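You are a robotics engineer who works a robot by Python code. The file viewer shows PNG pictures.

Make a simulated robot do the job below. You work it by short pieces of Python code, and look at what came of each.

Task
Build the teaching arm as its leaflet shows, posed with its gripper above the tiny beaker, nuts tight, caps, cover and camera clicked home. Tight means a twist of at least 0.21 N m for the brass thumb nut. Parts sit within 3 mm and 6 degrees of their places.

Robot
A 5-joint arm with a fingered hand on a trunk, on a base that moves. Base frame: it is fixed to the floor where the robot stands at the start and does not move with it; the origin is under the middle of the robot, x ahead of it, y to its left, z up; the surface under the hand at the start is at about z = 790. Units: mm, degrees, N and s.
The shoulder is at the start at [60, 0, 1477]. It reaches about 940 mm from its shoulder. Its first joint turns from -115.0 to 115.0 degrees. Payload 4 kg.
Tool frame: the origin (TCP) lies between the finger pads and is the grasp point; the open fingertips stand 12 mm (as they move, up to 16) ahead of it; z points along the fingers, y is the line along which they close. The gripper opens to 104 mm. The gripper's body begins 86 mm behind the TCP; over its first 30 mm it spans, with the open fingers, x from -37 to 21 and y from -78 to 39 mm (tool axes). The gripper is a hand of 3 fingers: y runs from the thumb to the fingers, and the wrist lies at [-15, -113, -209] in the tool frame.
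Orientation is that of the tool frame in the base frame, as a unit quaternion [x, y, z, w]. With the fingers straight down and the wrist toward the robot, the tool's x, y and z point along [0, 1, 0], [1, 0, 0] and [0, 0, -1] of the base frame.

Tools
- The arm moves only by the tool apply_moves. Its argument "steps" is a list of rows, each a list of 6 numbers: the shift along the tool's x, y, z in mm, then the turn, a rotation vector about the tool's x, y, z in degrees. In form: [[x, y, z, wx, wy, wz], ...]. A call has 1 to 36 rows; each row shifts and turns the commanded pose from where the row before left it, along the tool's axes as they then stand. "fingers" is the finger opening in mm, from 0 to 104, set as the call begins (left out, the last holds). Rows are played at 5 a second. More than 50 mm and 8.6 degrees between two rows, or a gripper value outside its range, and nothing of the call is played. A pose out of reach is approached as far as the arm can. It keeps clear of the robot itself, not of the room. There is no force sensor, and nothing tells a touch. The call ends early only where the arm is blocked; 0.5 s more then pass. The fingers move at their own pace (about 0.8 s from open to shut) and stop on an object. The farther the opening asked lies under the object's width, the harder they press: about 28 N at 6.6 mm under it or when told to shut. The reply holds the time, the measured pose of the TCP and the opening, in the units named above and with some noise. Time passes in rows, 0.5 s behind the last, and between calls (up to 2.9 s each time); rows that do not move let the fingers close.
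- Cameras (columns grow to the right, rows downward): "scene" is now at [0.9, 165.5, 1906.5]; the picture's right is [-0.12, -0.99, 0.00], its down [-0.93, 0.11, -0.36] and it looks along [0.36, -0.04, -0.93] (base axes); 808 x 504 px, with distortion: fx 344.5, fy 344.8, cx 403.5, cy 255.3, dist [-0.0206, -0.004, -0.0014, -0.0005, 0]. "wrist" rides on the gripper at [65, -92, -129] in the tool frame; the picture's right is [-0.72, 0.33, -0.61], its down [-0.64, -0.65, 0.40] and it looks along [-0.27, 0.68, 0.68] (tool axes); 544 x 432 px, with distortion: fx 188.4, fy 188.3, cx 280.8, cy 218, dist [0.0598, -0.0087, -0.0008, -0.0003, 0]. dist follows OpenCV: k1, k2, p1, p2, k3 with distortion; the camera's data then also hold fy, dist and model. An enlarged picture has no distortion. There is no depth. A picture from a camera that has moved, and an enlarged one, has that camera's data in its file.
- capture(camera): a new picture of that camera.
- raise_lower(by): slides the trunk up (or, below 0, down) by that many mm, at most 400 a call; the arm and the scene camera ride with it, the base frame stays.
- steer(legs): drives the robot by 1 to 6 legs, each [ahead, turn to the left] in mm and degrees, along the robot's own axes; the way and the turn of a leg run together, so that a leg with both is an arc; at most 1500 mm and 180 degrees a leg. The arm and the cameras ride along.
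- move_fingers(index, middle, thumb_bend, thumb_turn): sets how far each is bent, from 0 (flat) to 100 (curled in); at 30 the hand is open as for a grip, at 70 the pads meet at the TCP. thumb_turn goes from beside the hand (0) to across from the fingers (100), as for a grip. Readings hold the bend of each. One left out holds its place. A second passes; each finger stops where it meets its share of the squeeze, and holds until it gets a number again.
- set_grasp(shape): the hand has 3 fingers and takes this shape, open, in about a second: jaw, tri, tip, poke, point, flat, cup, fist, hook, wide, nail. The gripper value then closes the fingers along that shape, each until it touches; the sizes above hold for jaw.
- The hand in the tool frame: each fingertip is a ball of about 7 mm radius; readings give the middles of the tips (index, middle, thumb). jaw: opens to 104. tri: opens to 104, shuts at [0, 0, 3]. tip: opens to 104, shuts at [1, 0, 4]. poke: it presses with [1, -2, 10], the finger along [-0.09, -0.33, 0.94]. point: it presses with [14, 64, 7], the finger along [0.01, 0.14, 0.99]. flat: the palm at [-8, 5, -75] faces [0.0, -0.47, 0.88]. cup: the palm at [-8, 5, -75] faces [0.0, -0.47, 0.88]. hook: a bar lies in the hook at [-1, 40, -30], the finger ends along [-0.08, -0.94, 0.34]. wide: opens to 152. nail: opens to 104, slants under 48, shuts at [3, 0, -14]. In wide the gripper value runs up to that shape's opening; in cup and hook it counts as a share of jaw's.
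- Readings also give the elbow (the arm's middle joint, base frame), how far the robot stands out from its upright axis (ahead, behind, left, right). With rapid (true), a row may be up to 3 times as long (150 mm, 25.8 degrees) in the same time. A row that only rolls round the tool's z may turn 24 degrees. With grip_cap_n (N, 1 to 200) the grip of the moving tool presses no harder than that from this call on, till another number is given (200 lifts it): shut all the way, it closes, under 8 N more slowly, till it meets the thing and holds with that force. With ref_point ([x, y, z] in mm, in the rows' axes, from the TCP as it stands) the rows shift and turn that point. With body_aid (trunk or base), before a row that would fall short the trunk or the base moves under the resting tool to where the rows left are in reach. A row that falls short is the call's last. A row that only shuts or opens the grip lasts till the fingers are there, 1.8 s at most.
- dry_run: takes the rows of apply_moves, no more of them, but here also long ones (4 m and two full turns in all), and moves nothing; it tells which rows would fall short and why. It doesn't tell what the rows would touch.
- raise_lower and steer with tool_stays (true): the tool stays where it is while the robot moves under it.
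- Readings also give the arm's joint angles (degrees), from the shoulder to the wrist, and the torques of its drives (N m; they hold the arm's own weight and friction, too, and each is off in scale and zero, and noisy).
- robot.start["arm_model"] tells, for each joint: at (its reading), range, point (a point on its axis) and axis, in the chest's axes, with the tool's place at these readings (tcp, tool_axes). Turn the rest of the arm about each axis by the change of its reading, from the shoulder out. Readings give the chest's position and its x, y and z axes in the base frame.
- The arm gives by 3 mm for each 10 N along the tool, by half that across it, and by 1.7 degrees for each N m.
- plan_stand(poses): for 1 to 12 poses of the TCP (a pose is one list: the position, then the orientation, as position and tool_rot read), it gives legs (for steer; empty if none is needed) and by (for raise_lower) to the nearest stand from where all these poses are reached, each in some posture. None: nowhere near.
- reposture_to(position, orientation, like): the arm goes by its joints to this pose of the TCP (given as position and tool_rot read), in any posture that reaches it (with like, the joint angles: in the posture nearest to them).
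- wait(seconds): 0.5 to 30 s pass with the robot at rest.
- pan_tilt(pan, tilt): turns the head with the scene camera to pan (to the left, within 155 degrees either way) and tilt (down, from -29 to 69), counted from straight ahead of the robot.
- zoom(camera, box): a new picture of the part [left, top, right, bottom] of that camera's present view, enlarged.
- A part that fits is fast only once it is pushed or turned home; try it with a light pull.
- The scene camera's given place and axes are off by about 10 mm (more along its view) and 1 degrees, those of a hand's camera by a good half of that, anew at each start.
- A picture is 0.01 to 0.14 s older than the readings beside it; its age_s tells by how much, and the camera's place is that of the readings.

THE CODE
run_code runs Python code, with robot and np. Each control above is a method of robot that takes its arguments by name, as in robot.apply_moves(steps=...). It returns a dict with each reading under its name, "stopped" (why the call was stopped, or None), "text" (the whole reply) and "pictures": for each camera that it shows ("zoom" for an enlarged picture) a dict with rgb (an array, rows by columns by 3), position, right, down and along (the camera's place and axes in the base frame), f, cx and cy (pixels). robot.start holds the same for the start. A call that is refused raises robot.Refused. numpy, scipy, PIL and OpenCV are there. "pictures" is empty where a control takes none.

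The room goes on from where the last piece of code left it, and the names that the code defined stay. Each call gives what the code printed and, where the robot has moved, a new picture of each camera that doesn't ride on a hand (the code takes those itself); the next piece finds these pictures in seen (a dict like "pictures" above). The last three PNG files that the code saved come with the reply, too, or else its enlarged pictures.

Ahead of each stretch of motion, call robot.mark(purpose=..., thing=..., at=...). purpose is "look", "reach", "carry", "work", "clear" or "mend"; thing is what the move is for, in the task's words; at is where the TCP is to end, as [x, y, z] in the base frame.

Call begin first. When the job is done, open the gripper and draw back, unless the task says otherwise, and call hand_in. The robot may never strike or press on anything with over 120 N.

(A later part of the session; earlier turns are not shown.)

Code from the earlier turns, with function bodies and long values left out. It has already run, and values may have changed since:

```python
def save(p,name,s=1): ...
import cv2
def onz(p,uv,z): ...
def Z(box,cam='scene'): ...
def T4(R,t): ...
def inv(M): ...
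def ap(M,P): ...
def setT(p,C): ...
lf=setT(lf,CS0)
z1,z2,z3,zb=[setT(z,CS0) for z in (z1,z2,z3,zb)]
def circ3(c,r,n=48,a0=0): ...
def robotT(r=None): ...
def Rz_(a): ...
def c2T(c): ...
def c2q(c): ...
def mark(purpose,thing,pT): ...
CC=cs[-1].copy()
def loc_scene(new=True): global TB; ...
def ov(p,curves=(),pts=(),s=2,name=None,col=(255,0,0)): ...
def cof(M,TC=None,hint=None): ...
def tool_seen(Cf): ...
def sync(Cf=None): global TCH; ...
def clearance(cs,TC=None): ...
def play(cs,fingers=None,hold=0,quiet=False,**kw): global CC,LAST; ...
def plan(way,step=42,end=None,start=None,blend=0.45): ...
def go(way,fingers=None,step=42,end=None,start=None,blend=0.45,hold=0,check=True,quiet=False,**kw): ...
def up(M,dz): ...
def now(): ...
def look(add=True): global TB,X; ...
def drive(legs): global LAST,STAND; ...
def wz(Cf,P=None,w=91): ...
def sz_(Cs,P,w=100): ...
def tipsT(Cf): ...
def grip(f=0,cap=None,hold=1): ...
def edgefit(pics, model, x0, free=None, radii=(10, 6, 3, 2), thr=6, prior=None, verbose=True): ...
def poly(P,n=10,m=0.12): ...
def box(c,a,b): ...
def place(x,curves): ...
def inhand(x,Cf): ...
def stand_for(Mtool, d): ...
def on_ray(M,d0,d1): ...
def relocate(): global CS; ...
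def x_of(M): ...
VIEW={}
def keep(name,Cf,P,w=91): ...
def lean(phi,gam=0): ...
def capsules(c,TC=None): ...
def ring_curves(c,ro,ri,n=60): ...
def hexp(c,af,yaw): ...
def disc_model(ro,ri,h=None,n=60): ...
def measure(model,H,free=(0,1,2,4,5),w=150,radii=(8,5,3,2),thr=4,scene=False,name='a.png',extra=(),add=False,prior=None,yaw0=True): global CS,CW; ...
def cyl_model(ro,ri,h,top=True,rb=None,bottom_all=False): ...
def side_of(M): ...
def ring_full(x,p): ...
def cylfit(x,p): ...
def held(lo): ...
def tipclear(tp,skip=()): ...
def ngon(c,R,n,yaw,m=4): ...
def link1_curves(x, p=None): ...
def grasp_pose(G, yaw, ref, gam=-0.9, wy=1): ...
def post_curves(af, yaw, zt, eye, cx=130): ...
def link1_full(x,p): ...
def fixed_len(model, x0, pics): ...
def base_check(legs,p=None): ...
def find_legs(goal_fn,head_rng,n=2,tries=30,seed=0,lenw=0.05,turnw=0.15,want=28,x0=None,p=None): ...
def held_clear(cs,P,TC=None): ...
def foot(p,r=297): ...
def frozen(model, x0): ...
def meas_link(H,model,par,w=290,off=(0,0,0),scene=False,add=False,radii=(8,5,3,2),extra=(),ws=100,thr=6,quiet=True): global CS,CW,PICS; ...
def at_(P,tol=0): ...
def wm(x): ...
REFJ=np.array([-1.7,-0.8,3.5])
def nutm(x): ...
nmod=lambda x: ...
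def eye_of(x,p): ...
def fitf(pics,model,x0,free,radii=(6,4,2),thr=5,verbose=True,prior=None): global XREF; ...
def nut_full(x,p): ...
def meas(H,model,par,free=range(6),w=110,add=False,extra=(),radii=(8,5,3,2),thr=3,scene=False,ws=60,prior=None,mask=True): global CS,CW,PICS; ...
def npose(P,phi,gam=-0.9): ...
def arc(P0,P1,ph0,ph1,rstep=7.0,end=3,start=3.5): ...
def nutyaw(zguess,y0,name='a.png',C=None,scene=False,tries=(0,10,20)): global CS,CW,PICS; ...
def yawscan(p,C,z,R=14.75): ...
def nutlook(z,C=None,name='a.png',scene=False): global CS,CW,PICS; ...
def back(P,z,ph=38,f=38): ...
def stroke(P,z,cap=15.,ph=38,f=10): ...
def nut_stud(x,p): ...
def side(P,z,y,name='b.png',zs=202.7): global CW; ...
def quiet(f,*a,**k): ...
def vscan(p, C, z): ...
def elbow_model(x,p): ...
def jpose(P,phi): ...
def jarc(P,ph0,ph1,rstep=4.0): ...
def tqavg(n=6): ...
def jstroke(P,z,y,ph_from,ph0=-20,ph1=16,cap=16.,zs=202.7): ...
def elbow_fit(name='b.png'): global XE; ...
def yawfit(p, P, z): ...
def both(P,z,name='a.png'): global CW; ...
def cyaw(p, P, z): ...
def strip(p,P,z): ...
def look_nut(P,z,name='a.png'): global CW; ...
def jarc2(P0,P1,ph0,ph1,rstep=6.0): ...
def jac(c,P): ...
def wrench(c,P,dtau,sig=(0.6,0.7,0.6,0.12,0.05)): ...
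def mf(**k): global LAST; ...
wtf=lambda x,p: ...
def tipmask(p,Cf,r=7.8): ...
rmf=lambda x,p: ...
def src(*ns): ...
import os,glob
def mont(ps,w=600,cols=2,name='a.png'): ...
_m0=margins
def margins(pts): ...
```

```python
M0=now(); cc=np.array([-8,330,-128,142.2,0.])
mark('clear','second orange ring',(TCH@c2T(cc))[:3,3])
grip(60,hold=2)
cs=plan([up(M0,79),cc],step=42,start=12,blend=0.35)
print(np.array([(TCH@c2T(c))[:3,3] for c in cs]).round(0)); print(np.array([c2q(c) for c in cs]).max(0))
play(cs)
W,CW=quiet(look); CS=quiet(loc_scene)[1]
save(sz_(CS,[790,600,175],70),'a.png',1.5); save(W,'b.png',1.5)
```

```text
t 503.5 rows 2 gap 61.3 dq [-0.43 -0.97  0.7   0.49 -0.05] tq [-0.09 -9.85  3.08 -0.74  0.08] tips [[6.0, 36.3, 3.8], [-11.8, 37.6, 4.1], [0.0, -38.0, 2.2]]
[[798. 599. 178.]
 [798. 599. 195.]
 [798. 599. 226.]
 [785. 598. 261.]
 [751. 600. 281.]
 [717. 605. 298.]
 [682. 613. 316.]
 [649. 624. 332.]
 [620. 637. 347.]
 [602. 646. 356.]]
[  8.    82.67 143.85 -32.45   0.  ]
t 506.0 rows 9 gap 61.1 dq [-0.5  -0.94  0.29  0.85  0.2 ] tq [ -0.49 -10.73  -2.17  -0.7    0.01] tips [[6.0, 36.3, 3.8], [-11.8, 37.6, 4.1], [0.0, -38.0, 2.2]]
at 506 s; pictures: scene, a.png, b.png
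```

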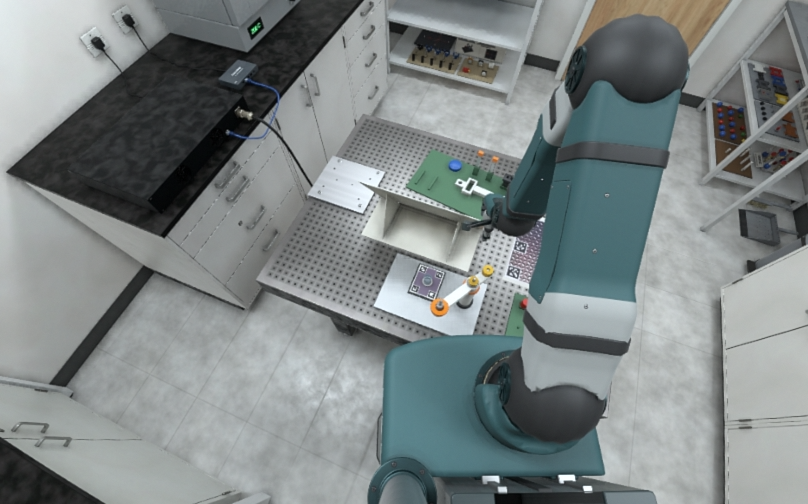

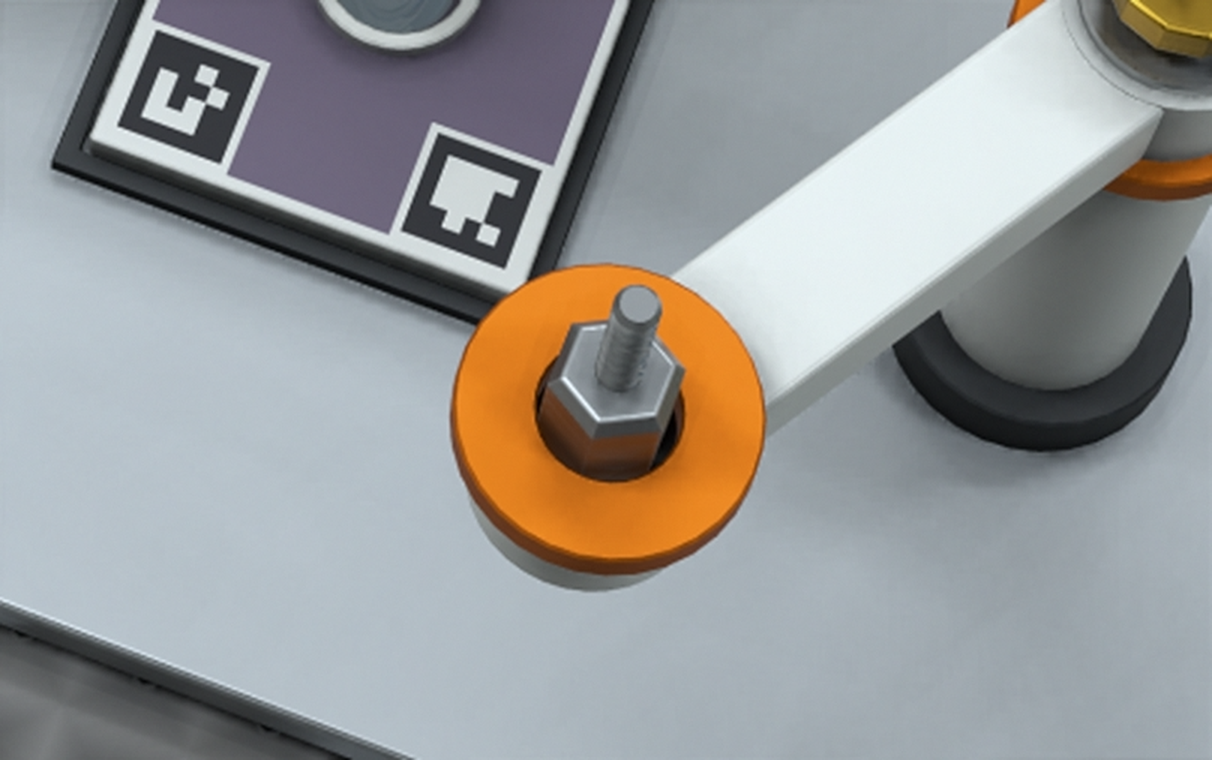

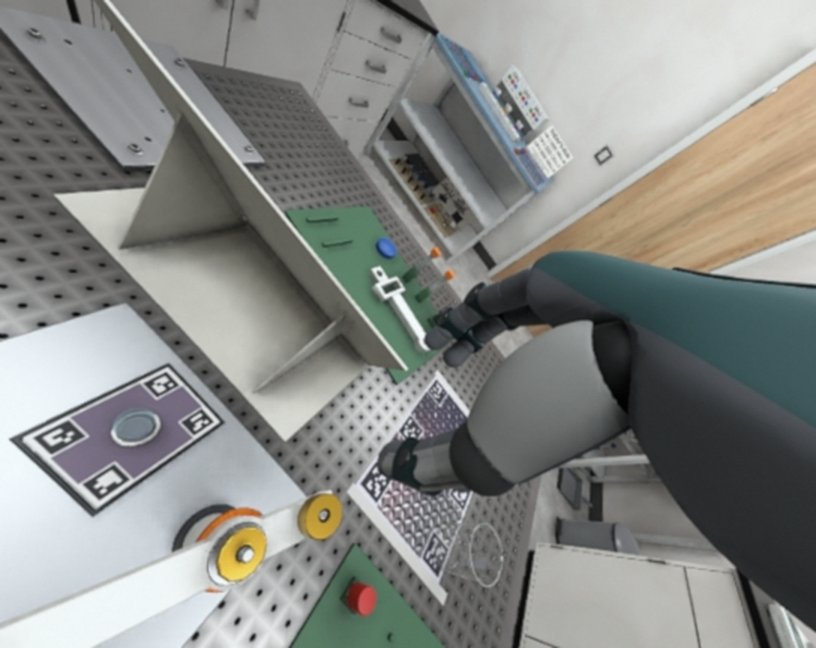

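```python
VIEW.setdefault('elbowS',[]).append(sz_(CS,[790,600,190],60))
legs=find_legs(at_((824,602),4),(170,200),n=2,tries=12,want=20)
mark('reach','link 2',[221,619,18])
drive(legs)
W,CW=quiet(relocate); save(W,'b.png',1.5)
```

```text
legs [[-54.9, 47.2], [335.0, -54.9]] ({'leg': 11, 'column': 24, 'bench': 150}, array([ 884.05,  612.08, -166.38])) miss [ 0.16 -0.38]
t 511.5 None {} [ 881.01  616.22 -167.27]
robot [ 880.25  616.47 -167.28] res [[ 0.02  0.02 -0.01 -0.57  0.4  -0.12]
 [ 0.02  0.06 -0.05 -0.    0.09  0.26]]
at 512 s; pictures: scene, b.png
```

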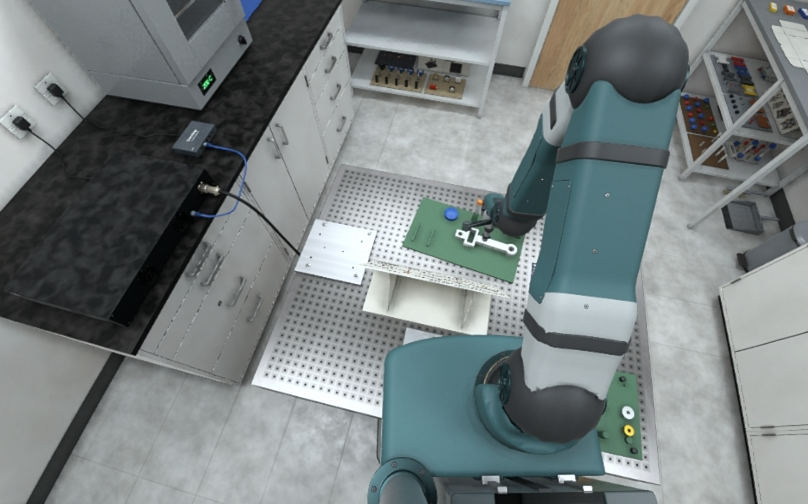

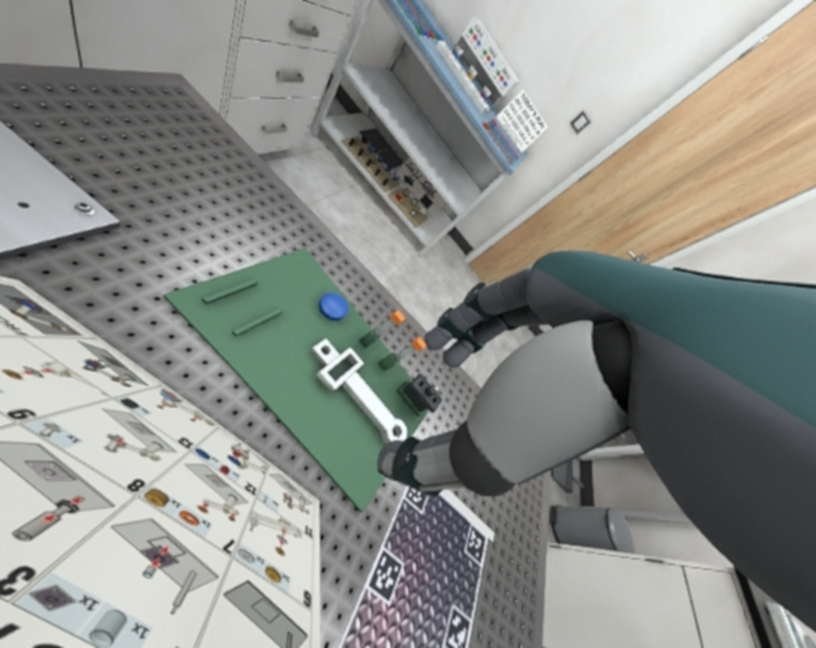

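```python
a=keep('l2all',CW,[219,600,25],110); b=keep('servo',CW,[150,700,60],60); c_=keep('pins',CW,[135,581,100],70); d=keep('cover',CW,[124,462,20],60)
s1=sz_(CS,[219,600,25],90); VIEW['l2S']=[s1]
save(a,'a.png',1.5); save(s1,'b.png',1.5); mont([b,c_,d],name='c.png')
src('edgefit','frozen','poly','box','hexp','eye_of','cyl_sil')
```

```text
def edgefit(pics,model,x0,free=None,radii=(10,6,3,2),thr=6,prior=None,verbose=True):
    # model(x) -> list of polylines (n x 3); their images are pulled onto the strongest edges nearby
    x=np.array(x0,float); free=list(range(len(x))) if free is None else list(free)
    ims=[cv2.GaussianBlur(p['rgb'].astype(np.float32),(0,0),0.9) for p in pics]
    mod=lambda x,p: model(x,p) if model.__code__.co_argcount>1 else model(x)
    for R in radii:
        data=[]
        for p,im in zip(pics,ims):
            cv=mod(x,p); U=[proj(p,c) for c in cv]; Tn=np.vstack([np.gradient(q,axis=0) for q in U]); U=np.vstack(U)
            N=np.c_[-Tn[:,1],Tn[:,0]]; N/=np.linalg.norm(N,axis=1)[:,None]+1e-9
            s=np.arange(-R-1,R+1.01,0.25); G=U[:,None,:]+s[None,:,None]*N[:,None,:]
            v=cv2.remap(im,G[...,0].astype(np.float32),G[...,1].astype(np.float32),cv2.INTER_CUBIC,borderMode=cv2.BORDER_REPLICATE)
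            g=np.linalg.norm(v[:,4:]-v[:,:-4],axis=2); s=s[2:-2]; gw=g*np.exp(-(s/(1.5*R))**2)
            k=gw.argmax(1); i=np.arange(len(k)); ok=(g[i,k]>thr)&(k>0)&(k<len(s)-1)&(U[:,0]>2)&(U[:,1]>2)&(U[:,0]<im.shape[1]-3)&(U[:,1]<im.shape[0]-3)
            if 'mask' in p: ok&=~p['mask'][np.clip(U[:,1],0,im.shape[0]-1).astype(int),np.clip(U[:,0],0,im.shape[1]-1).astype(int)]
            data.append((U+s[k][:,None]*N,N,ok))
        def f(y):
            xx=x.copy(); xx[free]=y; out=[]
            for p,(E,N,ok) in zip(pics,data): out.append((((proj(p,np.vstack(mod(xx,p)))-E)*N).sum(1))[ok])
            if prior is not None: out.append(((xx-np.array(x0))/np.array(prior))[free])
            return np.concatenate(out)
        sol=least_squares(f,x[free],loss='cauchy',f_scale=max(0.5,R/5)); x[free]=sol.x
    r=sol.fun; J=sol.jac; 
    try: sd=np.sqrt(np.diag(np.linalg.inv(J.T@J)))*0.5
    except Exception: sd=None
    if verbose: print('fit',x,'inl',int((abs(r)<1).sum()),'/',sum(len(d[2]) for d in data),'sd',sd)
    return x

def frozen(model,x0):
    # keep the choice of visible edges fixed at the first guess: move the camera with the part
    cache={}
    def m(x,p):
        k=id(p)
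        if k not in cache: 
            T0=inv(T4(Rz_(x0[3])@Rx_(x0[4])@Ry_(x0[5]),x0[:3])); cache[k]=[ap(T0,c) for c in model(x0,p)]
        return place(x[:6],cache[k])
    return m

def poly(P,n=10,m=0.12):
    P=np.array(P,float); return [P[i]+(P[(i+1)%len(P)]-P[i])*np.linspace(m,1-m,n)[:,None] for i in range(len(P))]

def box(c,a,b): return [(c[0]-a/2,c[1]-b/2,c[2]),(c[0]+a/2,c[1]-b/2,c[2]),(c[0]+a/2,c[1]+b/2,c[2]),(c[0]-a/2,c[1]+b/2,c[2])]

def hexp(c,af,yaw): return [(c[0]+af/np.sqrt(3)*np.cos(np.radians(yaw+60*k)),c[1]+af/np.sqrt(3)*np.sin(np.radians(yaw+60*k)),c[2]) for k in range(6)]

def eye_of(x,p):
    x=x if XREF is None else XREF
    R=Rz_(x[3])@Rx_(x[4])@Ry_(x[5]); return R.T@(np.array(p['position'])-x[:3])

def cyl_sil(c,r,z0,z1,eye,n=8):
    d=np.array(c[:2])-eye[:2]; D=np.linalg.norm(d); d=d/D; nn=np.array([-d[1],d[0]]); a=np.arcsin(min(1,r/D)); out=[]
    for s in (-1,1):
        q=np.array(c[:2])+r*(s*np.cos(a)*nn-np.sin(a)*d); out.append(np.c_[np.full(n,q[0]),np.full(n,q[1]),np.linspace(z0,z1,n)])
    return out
at 512 s; pictures: a.png, b.png, c.png
```

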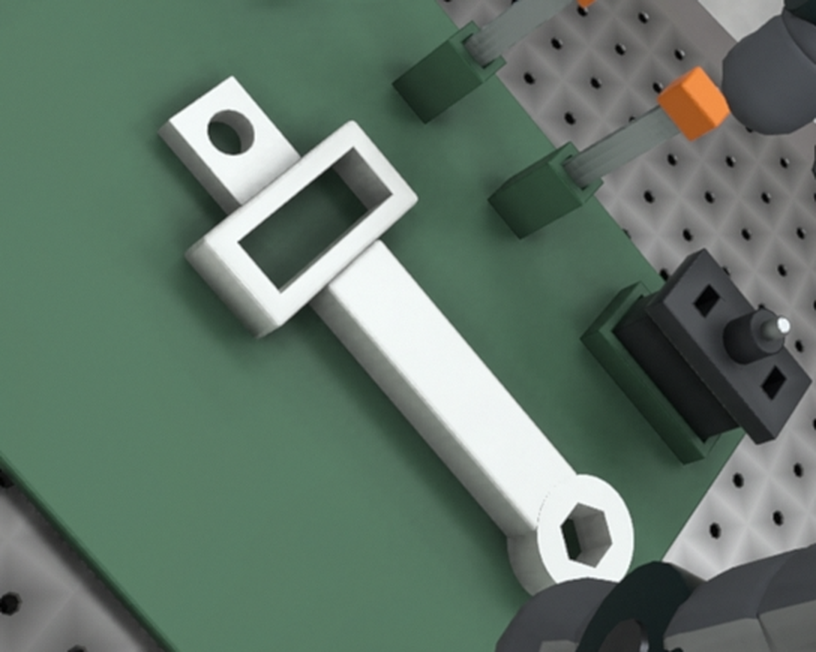

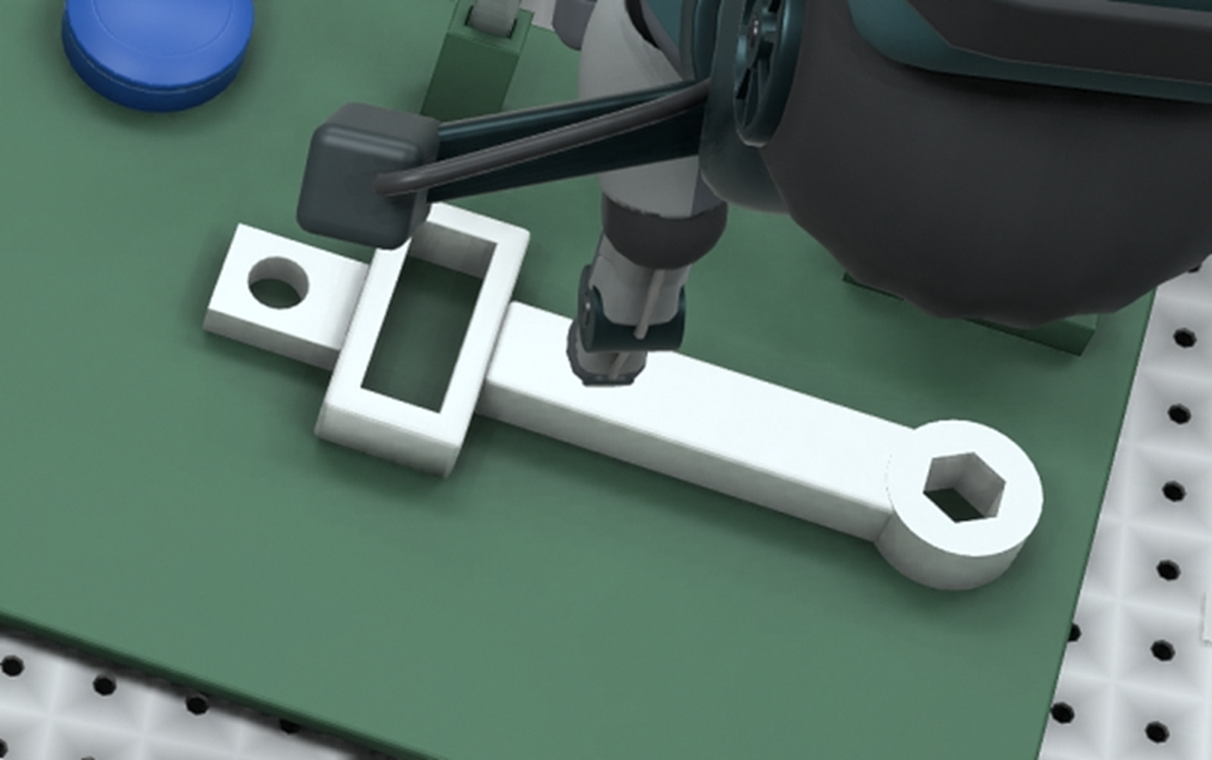

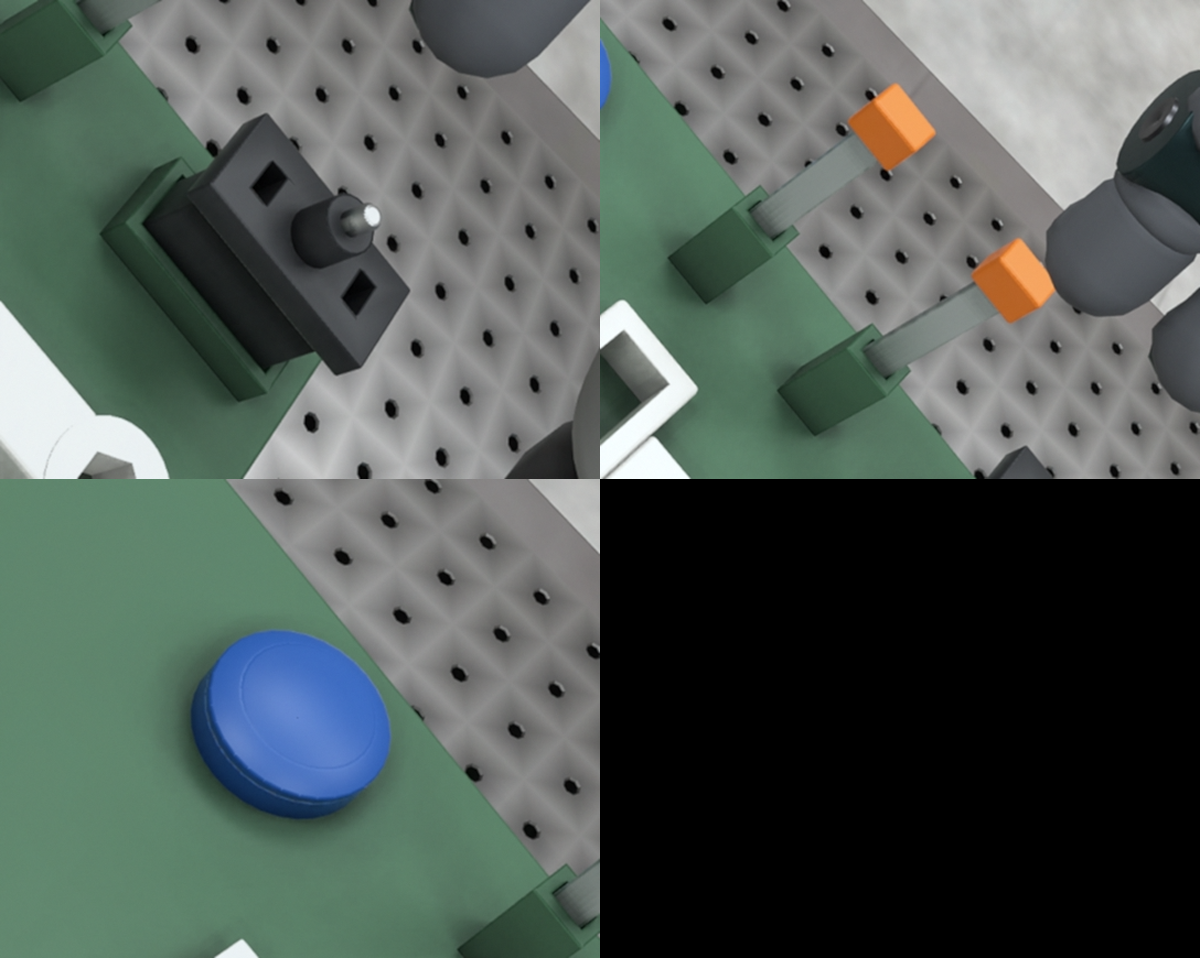

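```python
def seg(a,b,n=10): return np.array(a,float)+(np.array(b,float)-np.array(a,float))*np.linspace(0,1,n)[:,None]
def link2_full(x,p):
    af,Rb,wb,zb,sx,ix,iy,ox,oy,zf,cx,rc,zt,tw,tx,z0=x[6:22]
    eye=eye_of(x,p); s=np.sign(eye[1])
    cv=poly(hexp([0,0,0],af,30),6,0.15)
    a=np.radians(np.linspace(50,310,36)); a=a[np.cos(a-np.arctan2(eye[1],eye[0]))<0.2]
    if len(a)>2:
        k=np.where(np.diff(a)>0.2)[0]
        for aa in np.split(a,k+1):
            if len(aa)>2: cv.append(np.c_[Rb*np.cos(aa),Rb*np.sin(aa),0*aa])
    cv+=[seg([25,-s*wb/2,zb],[sx-ox/2-4,-s*wb/2,zb],24),seg([25,s*wb/2,z0],[sx-ox/2-6,s*wb/2,z0],24)]
    cv+=poly(box([sx,0,zf],ix,iy),10)
    cv+=[seg([sx-ox/2+3,-s*oy/2,zf],[sx+ox/2-3,-s*oy/2,zf]),seg([sx-ox/2+3,s*oy/2,z0],[sx+ox/2-3,s*oy/2,z0])]
    cv+=[seg([sx+d*ox/2,-s*(oy/2-3),zf],[sx+d*ox/2,-s*18,zf],6) for d in (-1,1)]
    cv+=[circ3([cx,0,zt],rc,20),seg([sx+ox/2+6,-s*tw/2,zt],[tx-2,-s*tw/2,zt])]
    e=np.sign(eye[0]-tx); cv.append(seg([tx,-tw/2+3,zt if e<0 else z0],[tx,tw/2-3,zt if e<0 else z0]))
    return place(x[:6],cv)
XREF=None
x0=np.array([232.3,698.3,29,-98,0,0,20.6,21,26,-1,150,21,50,35,66,0,191.5,8,-8,28,207,-20.5])
pics=[VIEW['l2all'][0],VIEW['l2S'][0],VIEW['l2hex'][1],VIEW['l2slot'][0],VIEW['l2slot'][2],VIEW['servo'][0]]
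XREF=x0.copy()
x=edgefit(pics,link2_full,x0,free=[0,1,2,3]+list(range(6,22)),radii=(8,5,3,2),thr=6); XREF=None
L2=x.copy(); print(dict(zip('af,Rb,wb,zb,sx,ix,iy,ox,oy,zf,cx,rc,zt,tw,tx,z0'.split(','),x[6:].round(2))))
ov(pics[0],link2_full(x,pics[0]),name='a.png'); ov(pics[1],link2_full(x,pics[1]),s=1.5,name='b.png')
```

```text
fit [233.54 698.1   30.2  -98.01   0.     0.    20.08  20.99  33.58  -5.91 149.71  22.56  58.38  38.49  72.99  -0.07 191.54   8.45  -8.15  29.83 207.54 -13.59] inl 1028 / 1320 sd [0.08 0.07 0.14 0.03 0.05 0.04 0.21 0.16 0.06 0.06 0.07 0.1  0.13 0.15 0.07 0.03 0.19 0.14 0.07 0.21]
{'af': np.float64(20.08), 'Rb': np.float64(20.99), 'wb': np.float64(33.58), 'zb': np.float64(-5.91), 'sx': np.float64(149.71), 'ix': np.float64(22.56), 'iy': np.float64(58.38), 'ox': np.float64(38.49), 'oy': np.float64(72.99), 'zf': np.float64(-0.07), 'cx': np.float64(191.54), 'rc': np.float64(8.45), 'zt': np.float64(-8.15), 'tw': np.float64(29.83), 'tx': np.float64(207.54), 'z0': np.float64(-13.59)}
at 512 s; pictures: a.png, b.png
```

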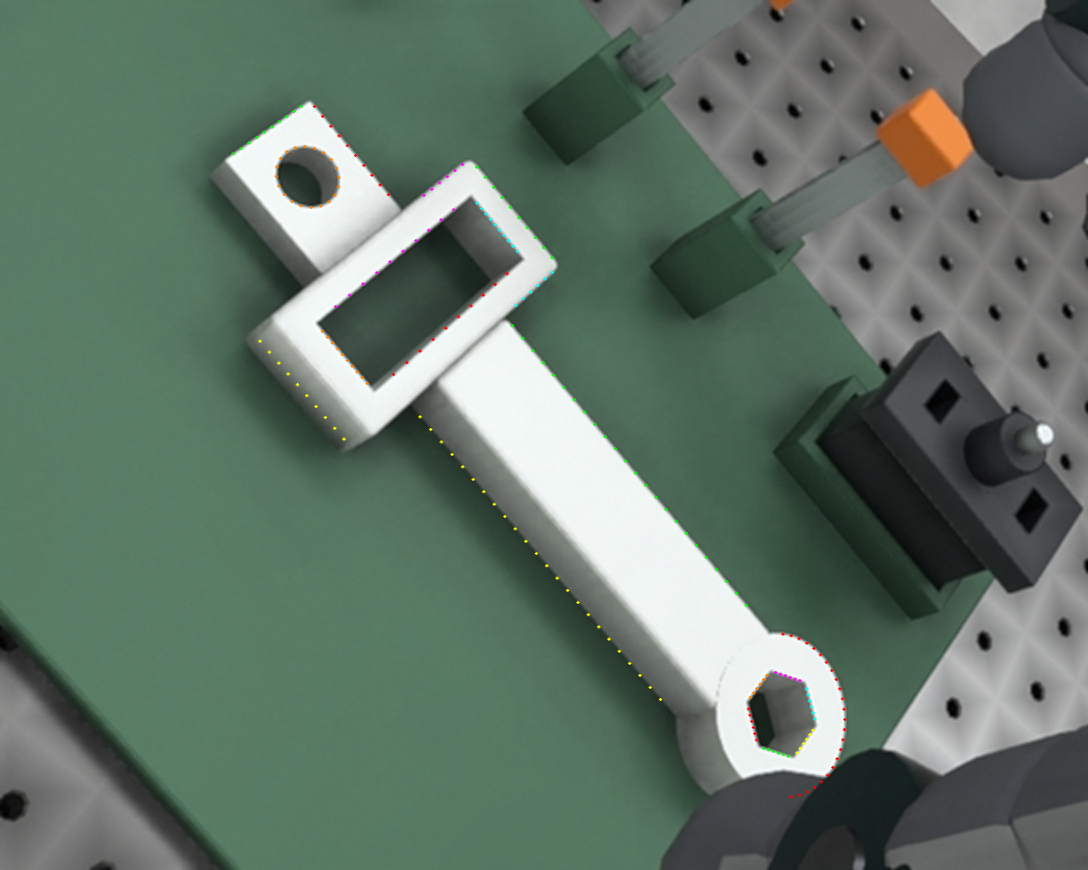

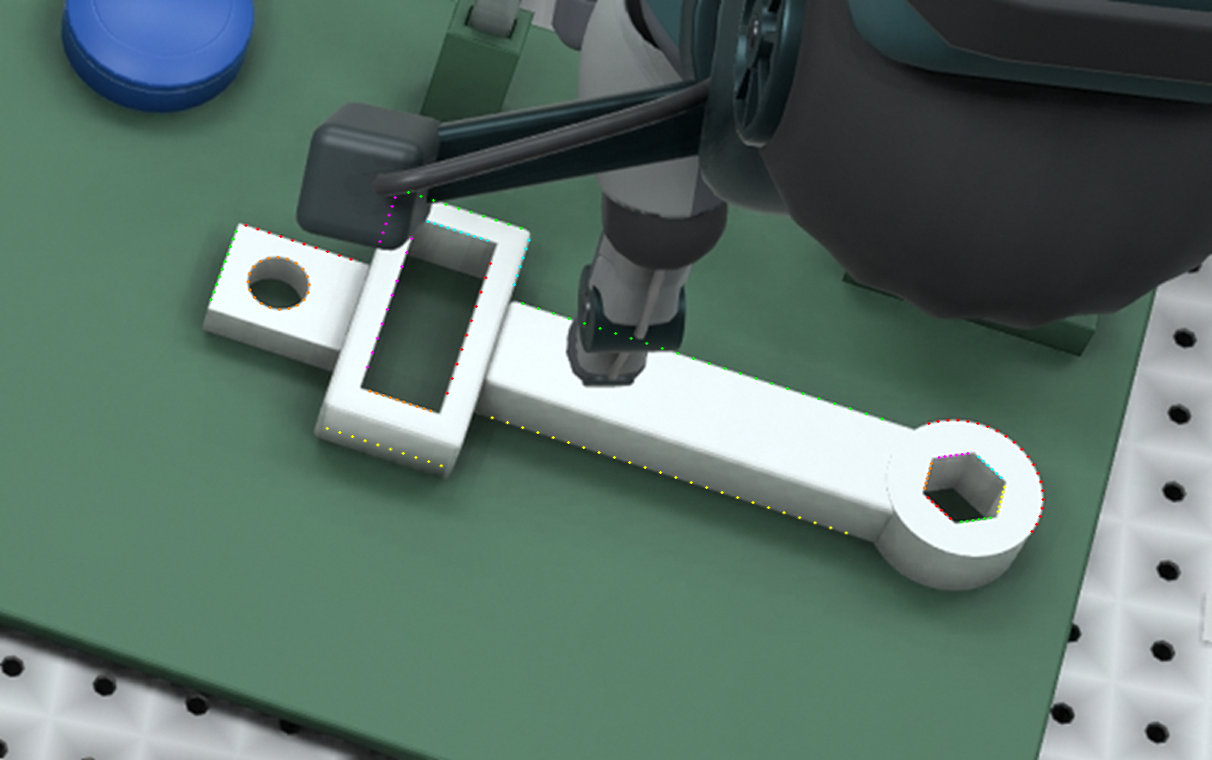

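```python
x0=L2.copy(); x0[8]=27.1; x0[9]=-0.9; x0[21]=-21.2; XREF=x0.copy()
x=edgefit(pics,link2_full,x0,free=[0,1,2,3]+[i for i in range(6,22) if i not in (9,21)],radii=(4,3,2),thr=6); XREF=None
L2=x.copy(); print(dict(zip('af,Rb,wb,zb,sx,ix,iy,ox,oy,zf,cx,rc,zt,tw,tx,z0'.split(','),x[6:].round(2).tolist())))
ov(pics[0],link2_full(x,pics[0]),name='a.png')
# centre of mass
parts=[(np.pi*21**2*22-0.866*20**2*22,0),((131-20)*26*22,75.5),((38.5*73-22.5*58.4)*22,150),(39*30*14-np.pi*8.45**2*14,187.5)]
print('com',sum(a*b for a,b in parts)/sum(a for a,b in parts),sum(a for a,b in parts))
G=place(L2[:6],[[85,0,0]])[0]; G[2]=18.6; print(G)
Mg=grasp_pose(G,172.0,REFJ); cg=cof(Mg); print(cg,c2q(cg),np.hypot(cg[1],cg[2]))
```

```text
fit [233.63 697.97  30.57 -98.29   0.     0.    20.06  20.91  25.67  -0.9  149.53  22.59  58.51  38.48  73.    -1.33 191.43   8.46  -9.81  29.83 207.42 -21.2 ] inl 1023 / 1320 sd [0.09 0.07 0.15 0.02 0.05 0.04 0.05 0.06 0.07 0.07 0.12 0.11 0.09 0.08 0.03 0.11 0.15 0.08]
{'af': 20.06, 'Rb': 20.91, 'wb': 25.67, 'zb': -0.9, 'sx': 149.53, 'ix': 22.59, 'iy': 58.51, 'ox': 38.48, 'oy': 73.0, 'zf': -1.33, 'cx': 191.43, 'rc': 8.46, 'zt': -9.81, 'tw': 29.83, 'tx': 207.42, 'z0': -21.2}
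com 92.17561738995066 132513.48595285695
[221.37 613.86  18.6 ]
lean 3.9
[ -15.71  483.23 -464.26  141.93    6.29] [ 15.71 110.91  44.88 -13.86   6.29] 670.114423569307
at 512 s; pictures: a.png
```

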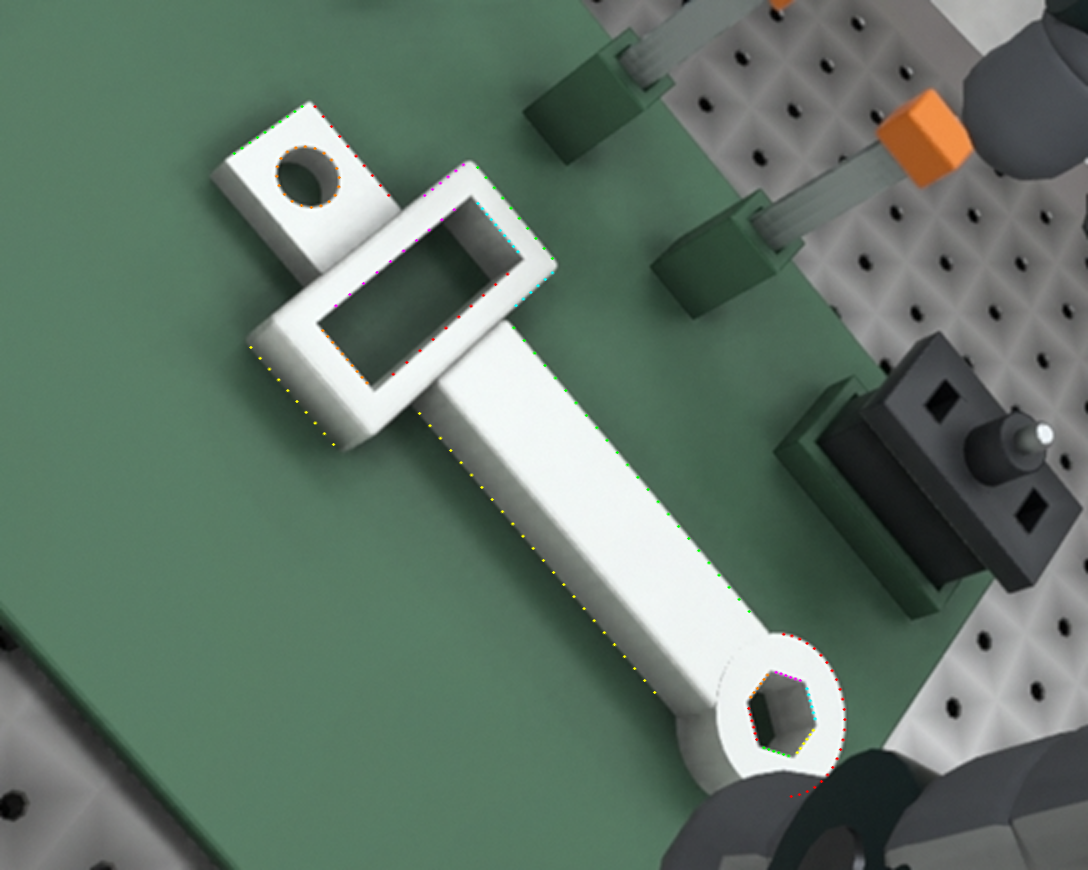

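```python
L2[3]=-98.1
G=place(L2[:6],[[72,0,0]])[0]; G[2]=18.8
Mg=grasp_pose(G,171.9,REFJ); cg=cof(Mg); print(cg,c2q(cg))
mark('reach','link 2',Mg[:3,3])
go([up(Mg,200),up(Mg,40)],fingers=48,end=14)
W,CW=quiet(look); p=keep('l2all',CW,[222,620,25],230)
XREF=L2.copy(); p['mask']=tipmask(p,CW); x=edgefit([p],link2_full,L2,free=[0,1,3],radii=(6,4,2),thr=6); XREF=None
ov(p,link2_full(x,p),name='a.png'); print(tipsT(CW)); print(x_of(now()),x_of(tool_seen(CW)))
```

```text
lean 3.1
[ -16.86  482.12 -463.69  141.99    4.97] [ 16.86 110.58  45.58 -14.17   4.97]
clear {'leaflet': (113, 'fore'), 'pins': (40, 'palm')}
t 514.0 rows 10 gap 47.5 dq [-0.16 -1.01  1.36 -0.03 -0.17] tq [ -0.01 -14.67  -3.28  -0.75   0.02] tips [[6.2, 31.1, 4.1], [-10.7, 31.3, 4.5], [-0.2, -32.2, 2.9]]
fit [233.54 697.97  30.57 -98.23   0.     0.    20.06  20.91  25.67  -0.9  149.53  22.59  58.51  38.48  73.    -1.33 191.43   8.46  -9.81  29.83 207.42 -21.2 ] inl 129 / 223 sd [0.1  0.04 0.04]
[[190.27 624.95  58.33]
 [192.32 641.68  57.11]
 [253.87 622.86  58.53]]
[ 221.99  627.11   61.78   81.91    0.9  -176.94] [ 221.99  627.11   61.78   82.3     0.63 -177.19]
at 514 s; pictures: scene, a.png
```

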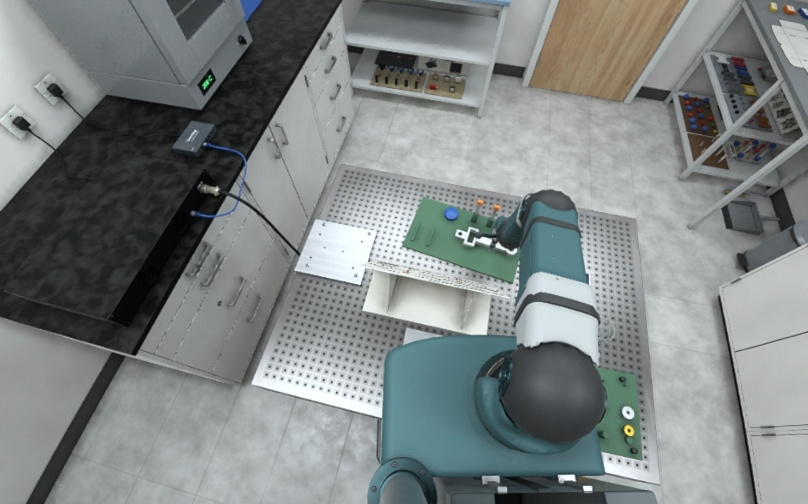

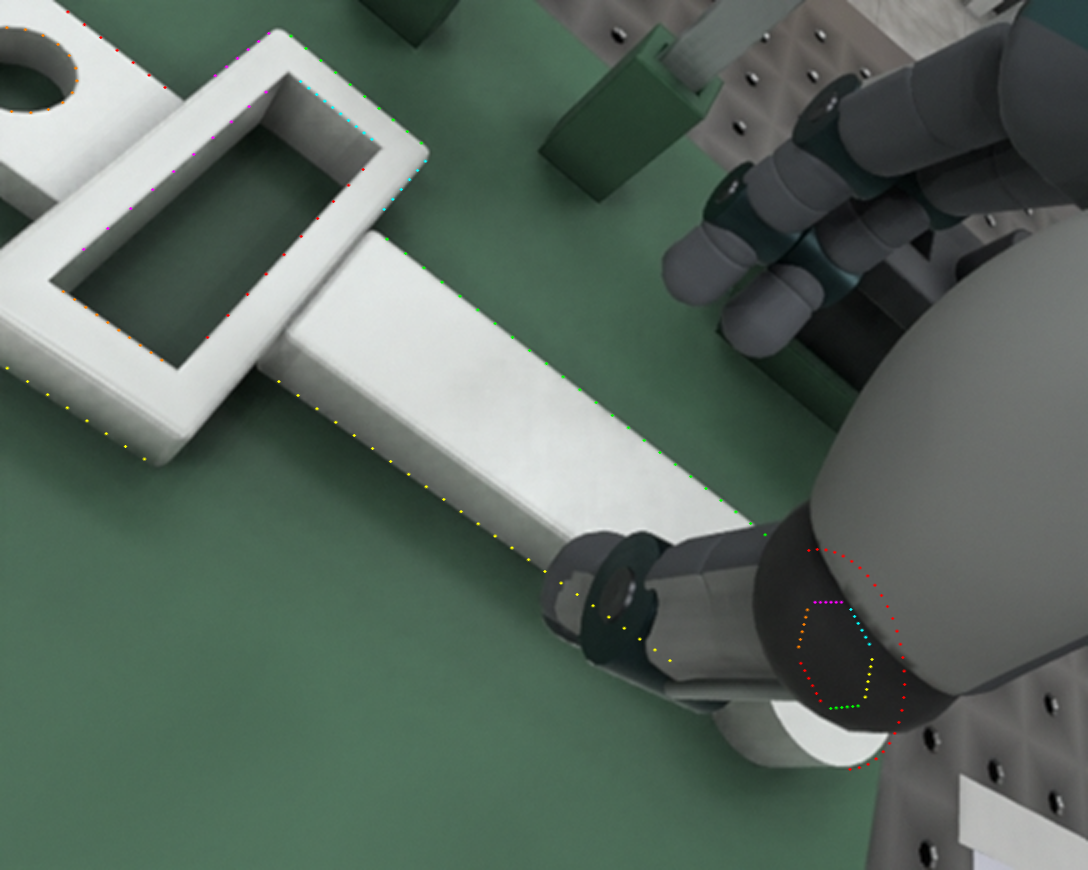

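```python
L2[:2]=x[:2]; L2[3]=-98.2
G=place(L2[:6],[[72,0,0]])[0]; G[2]=18.8
Mg=grasp_pose(G,171.5,REFJ)
go([Mg],end=8,step=20)
grip(0,cap=28,hold=4)
W,CW=quiet(look); p=wz(CW,[218,595,25],260)
XREF=L2.copy(); p['mask']=tipmask(p,CW); x=edgefit([p],link2_full,L2,free=range(6),radii=(8,6,4,2),thr=6); XREF=None
ov(p,link2_full(x,p),name='a.png'); print(tipsT(CW)); H2=inhand(x,CW); print(x_of(H2))
```

```text
lean 3.5
clear {'leaflet': (93, 'fore'), 'pins': (41, 'palm')}
t 515.0 rows 3 gap 47.5 dq [-0.43 -1.47  2.17 -0.17  0.06] tq [  0.25 -13.64  -3.86  -0.84   0.03] tips [[6.2, 31.1, 4.1], [-10.7, 31.3, 4.5], [-0.2, -32.2, 2.9]]
t 516.9 rows 4 gap 19.9 dq [-0.43 -1.37  2.17 -0.27  0.06] tq [ -0.39 -13.74  -4.11  -0.77   0.08] tips [[5.6, 17.4, 4.4], [-12.5, 17.4, 4.0], [0.0, -18.9, 3.0]]
fit [237.21 697.79  30.01 -99.59   0.52  -0.24  20.06  20.91  25.67  -0.9  149.53  22.59  58.51  38.48  73.    -1.33 191.43   8.46  -9.81  29.83 207.42 -21.2 ] inl 130 / 223 sd [0.26 0.07 0.37 0.08 0.13 0.1 ]
[[205.18 620.13  18.63]
 [207.72 638.04  17.97]
 [241.92 620.65  19.45]]
[ -74.98   -3.33  -11.87 -178.43   -0.83 -176.87]
at 517 s; pictures: scene, a.png
```

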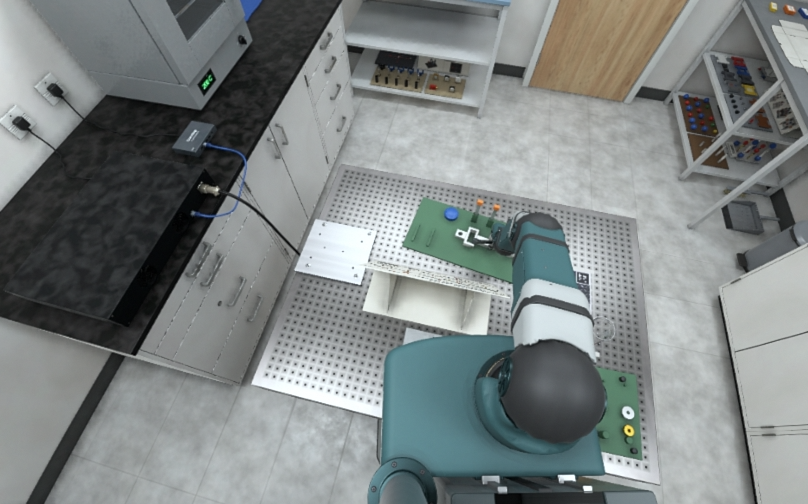

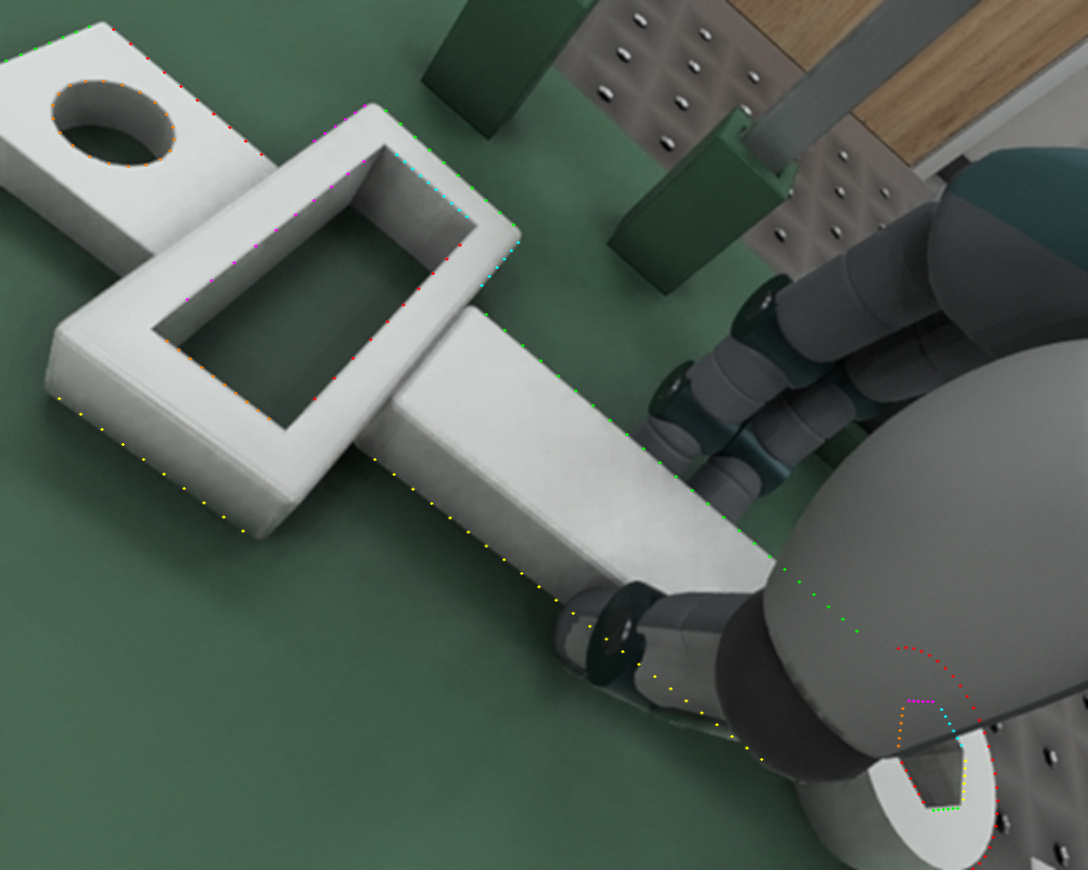

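```python
L2PTS=np.array([[0,0,-22],[-21,0,-22],[0,21,-22],[0,-21,-22],[70,0,-22],[131,36,-22],[131,-36,-22],[169,36,-22],[169,-36,-22],[207,15,-22],[207,-15,-22]],float)
M0=now(); cc=CC.copy(); cc[1]=345; cc[2]=-128
cs=plan([up(M0,170),cc],step=36,start=8)
print(clearance(cs),held_clear(cs,ap(H2,L2PTS)))
mark('carry','link 2',[735,569,191])
play(cs); held(15)
x,H2=quiet(meas_link,H2,link2_full,L2[6:],w=330,off=(95,0,0))
print(x_of(H2))
PE=np.array([796.7,601.5,202.6]); Mq=T4(Rz_(-152.0),PE)@inv(H2); print(x_of(Mq),stand_for(Mq,500))
```

```text
{'leaflet': (92, 'fore'), 'pins': (41, 'palm')} {'leaflet': 127, 'post': 320, 'bigbeaker': 336, 'pins': 45, 'beaker': 387, 'link1': 274}
t 519.8 rows 12 gap 19.3 dq [-0.33 -0.75  0.18  0.91  0.06] tq [  0.29 -10.84  -2.53  -0.78   0.06] tips [[5.6, 17.4, 4.4], [-12.5, 17.4, 4.0], [0.0, -18.9, 3.0]]
part [371.14 688.99 366.22 -99.23   0.21   0.89]
[ -74.85   -2.37  -12.96 -178.87   -0.76 -175.76]
[ 729.42  566.93  195.23   29.07    0.84 -175.77] [1096.31   68.1 ]
at 520 s; pictures: scene, a.png
```

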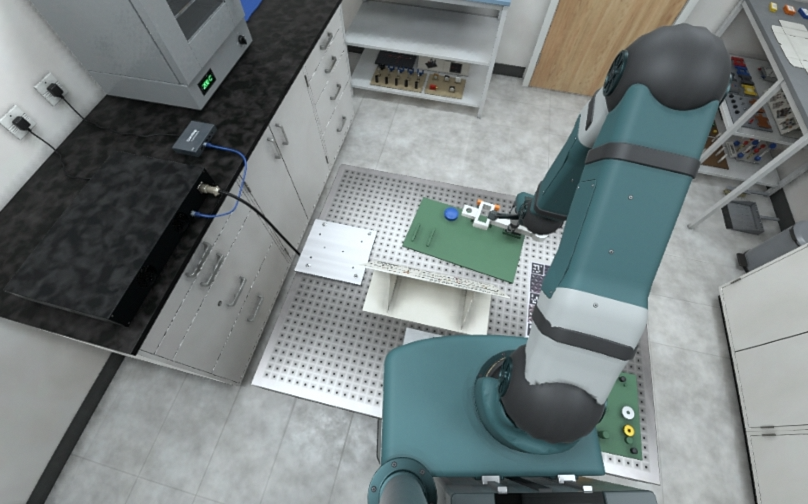

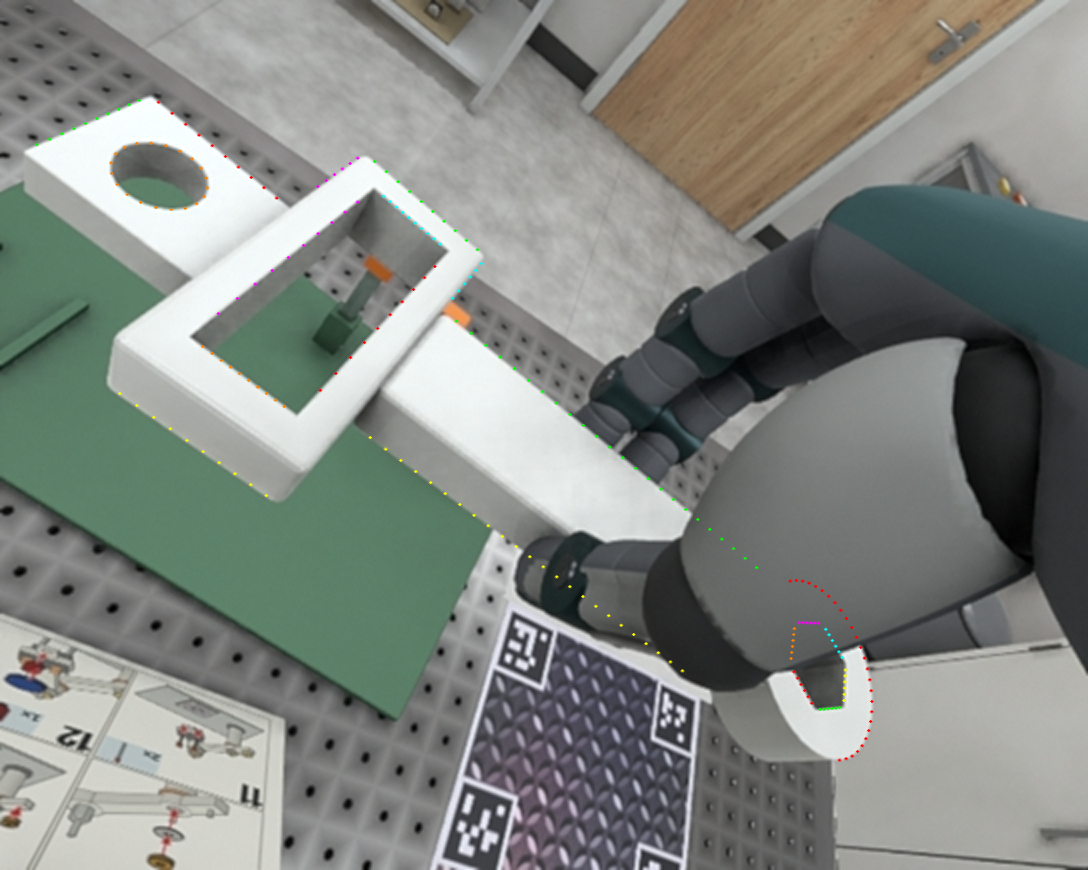

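```python
print(robotT())
for hr,n in (((90,135),2),((90,160),3),((200,235),3)):
    legs=find_legs(on_ray(Mq,470,570),hr,n=n,tries=16,want=22)
```

```text
[ 879.79  616.6  -167.26]
legs [[-406.4, -105.3], [-443.6, 2.2]] ({'leg': 14, 'column': 54, 'bench': 30}, array([1138.46,  -52.38, -270.32])) miss [-0.69  1.17]
legs [[-261.5, -75.8], [-304.3, -33.4], [-269.6, 6.4]] ({'leg': 12, 'column': 44, 'bench': 31}, array([1137.31,  -50.96, -270.09])) miss [-0.35  0.58]
legs [[-288.2, -92.4], [-395.1, 1.9], [37.7, 97.7]] ({'leg': 13, 'column': 47, 'bench': 105}, array([1143.05,  103.  , -160.05])) miss [-0.23  0.  ]
at 520 s; pictures: none, as the robot has not moved
```

```python
S,CS=quiet(loc_scene); ST=setT(S,CS)
for uv in ((250,386),(135,356),(0,295),(130,372),(15,503)): print(uv,onz(ST,uv,-791),onz(ST,uv,110))
z=setT(Z([0,300,330,504]),CS); save(z,'a.png',1.3)
```

```text
(250, 386) [ 862.97 -374.71 -791.  ] [884.15  10.86 110.  ]
(135, 356) [  868.44 -1054.71  -791.  ] [ 887.04 -348.22  110.  ]
(0, 295) [  751.78 -2079.8   -791.  ] [ 825.44 -889.53  110.  ]
(130, 372) [  950.53 -1033.72  -791.  ] [ 930.39 -337.14  110.  ]
(15, 503) [ 1628.52 -1247.21  -791.  ] [1288.41 -449.87  110.  ]
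at 520 s; pictures: a.png
```

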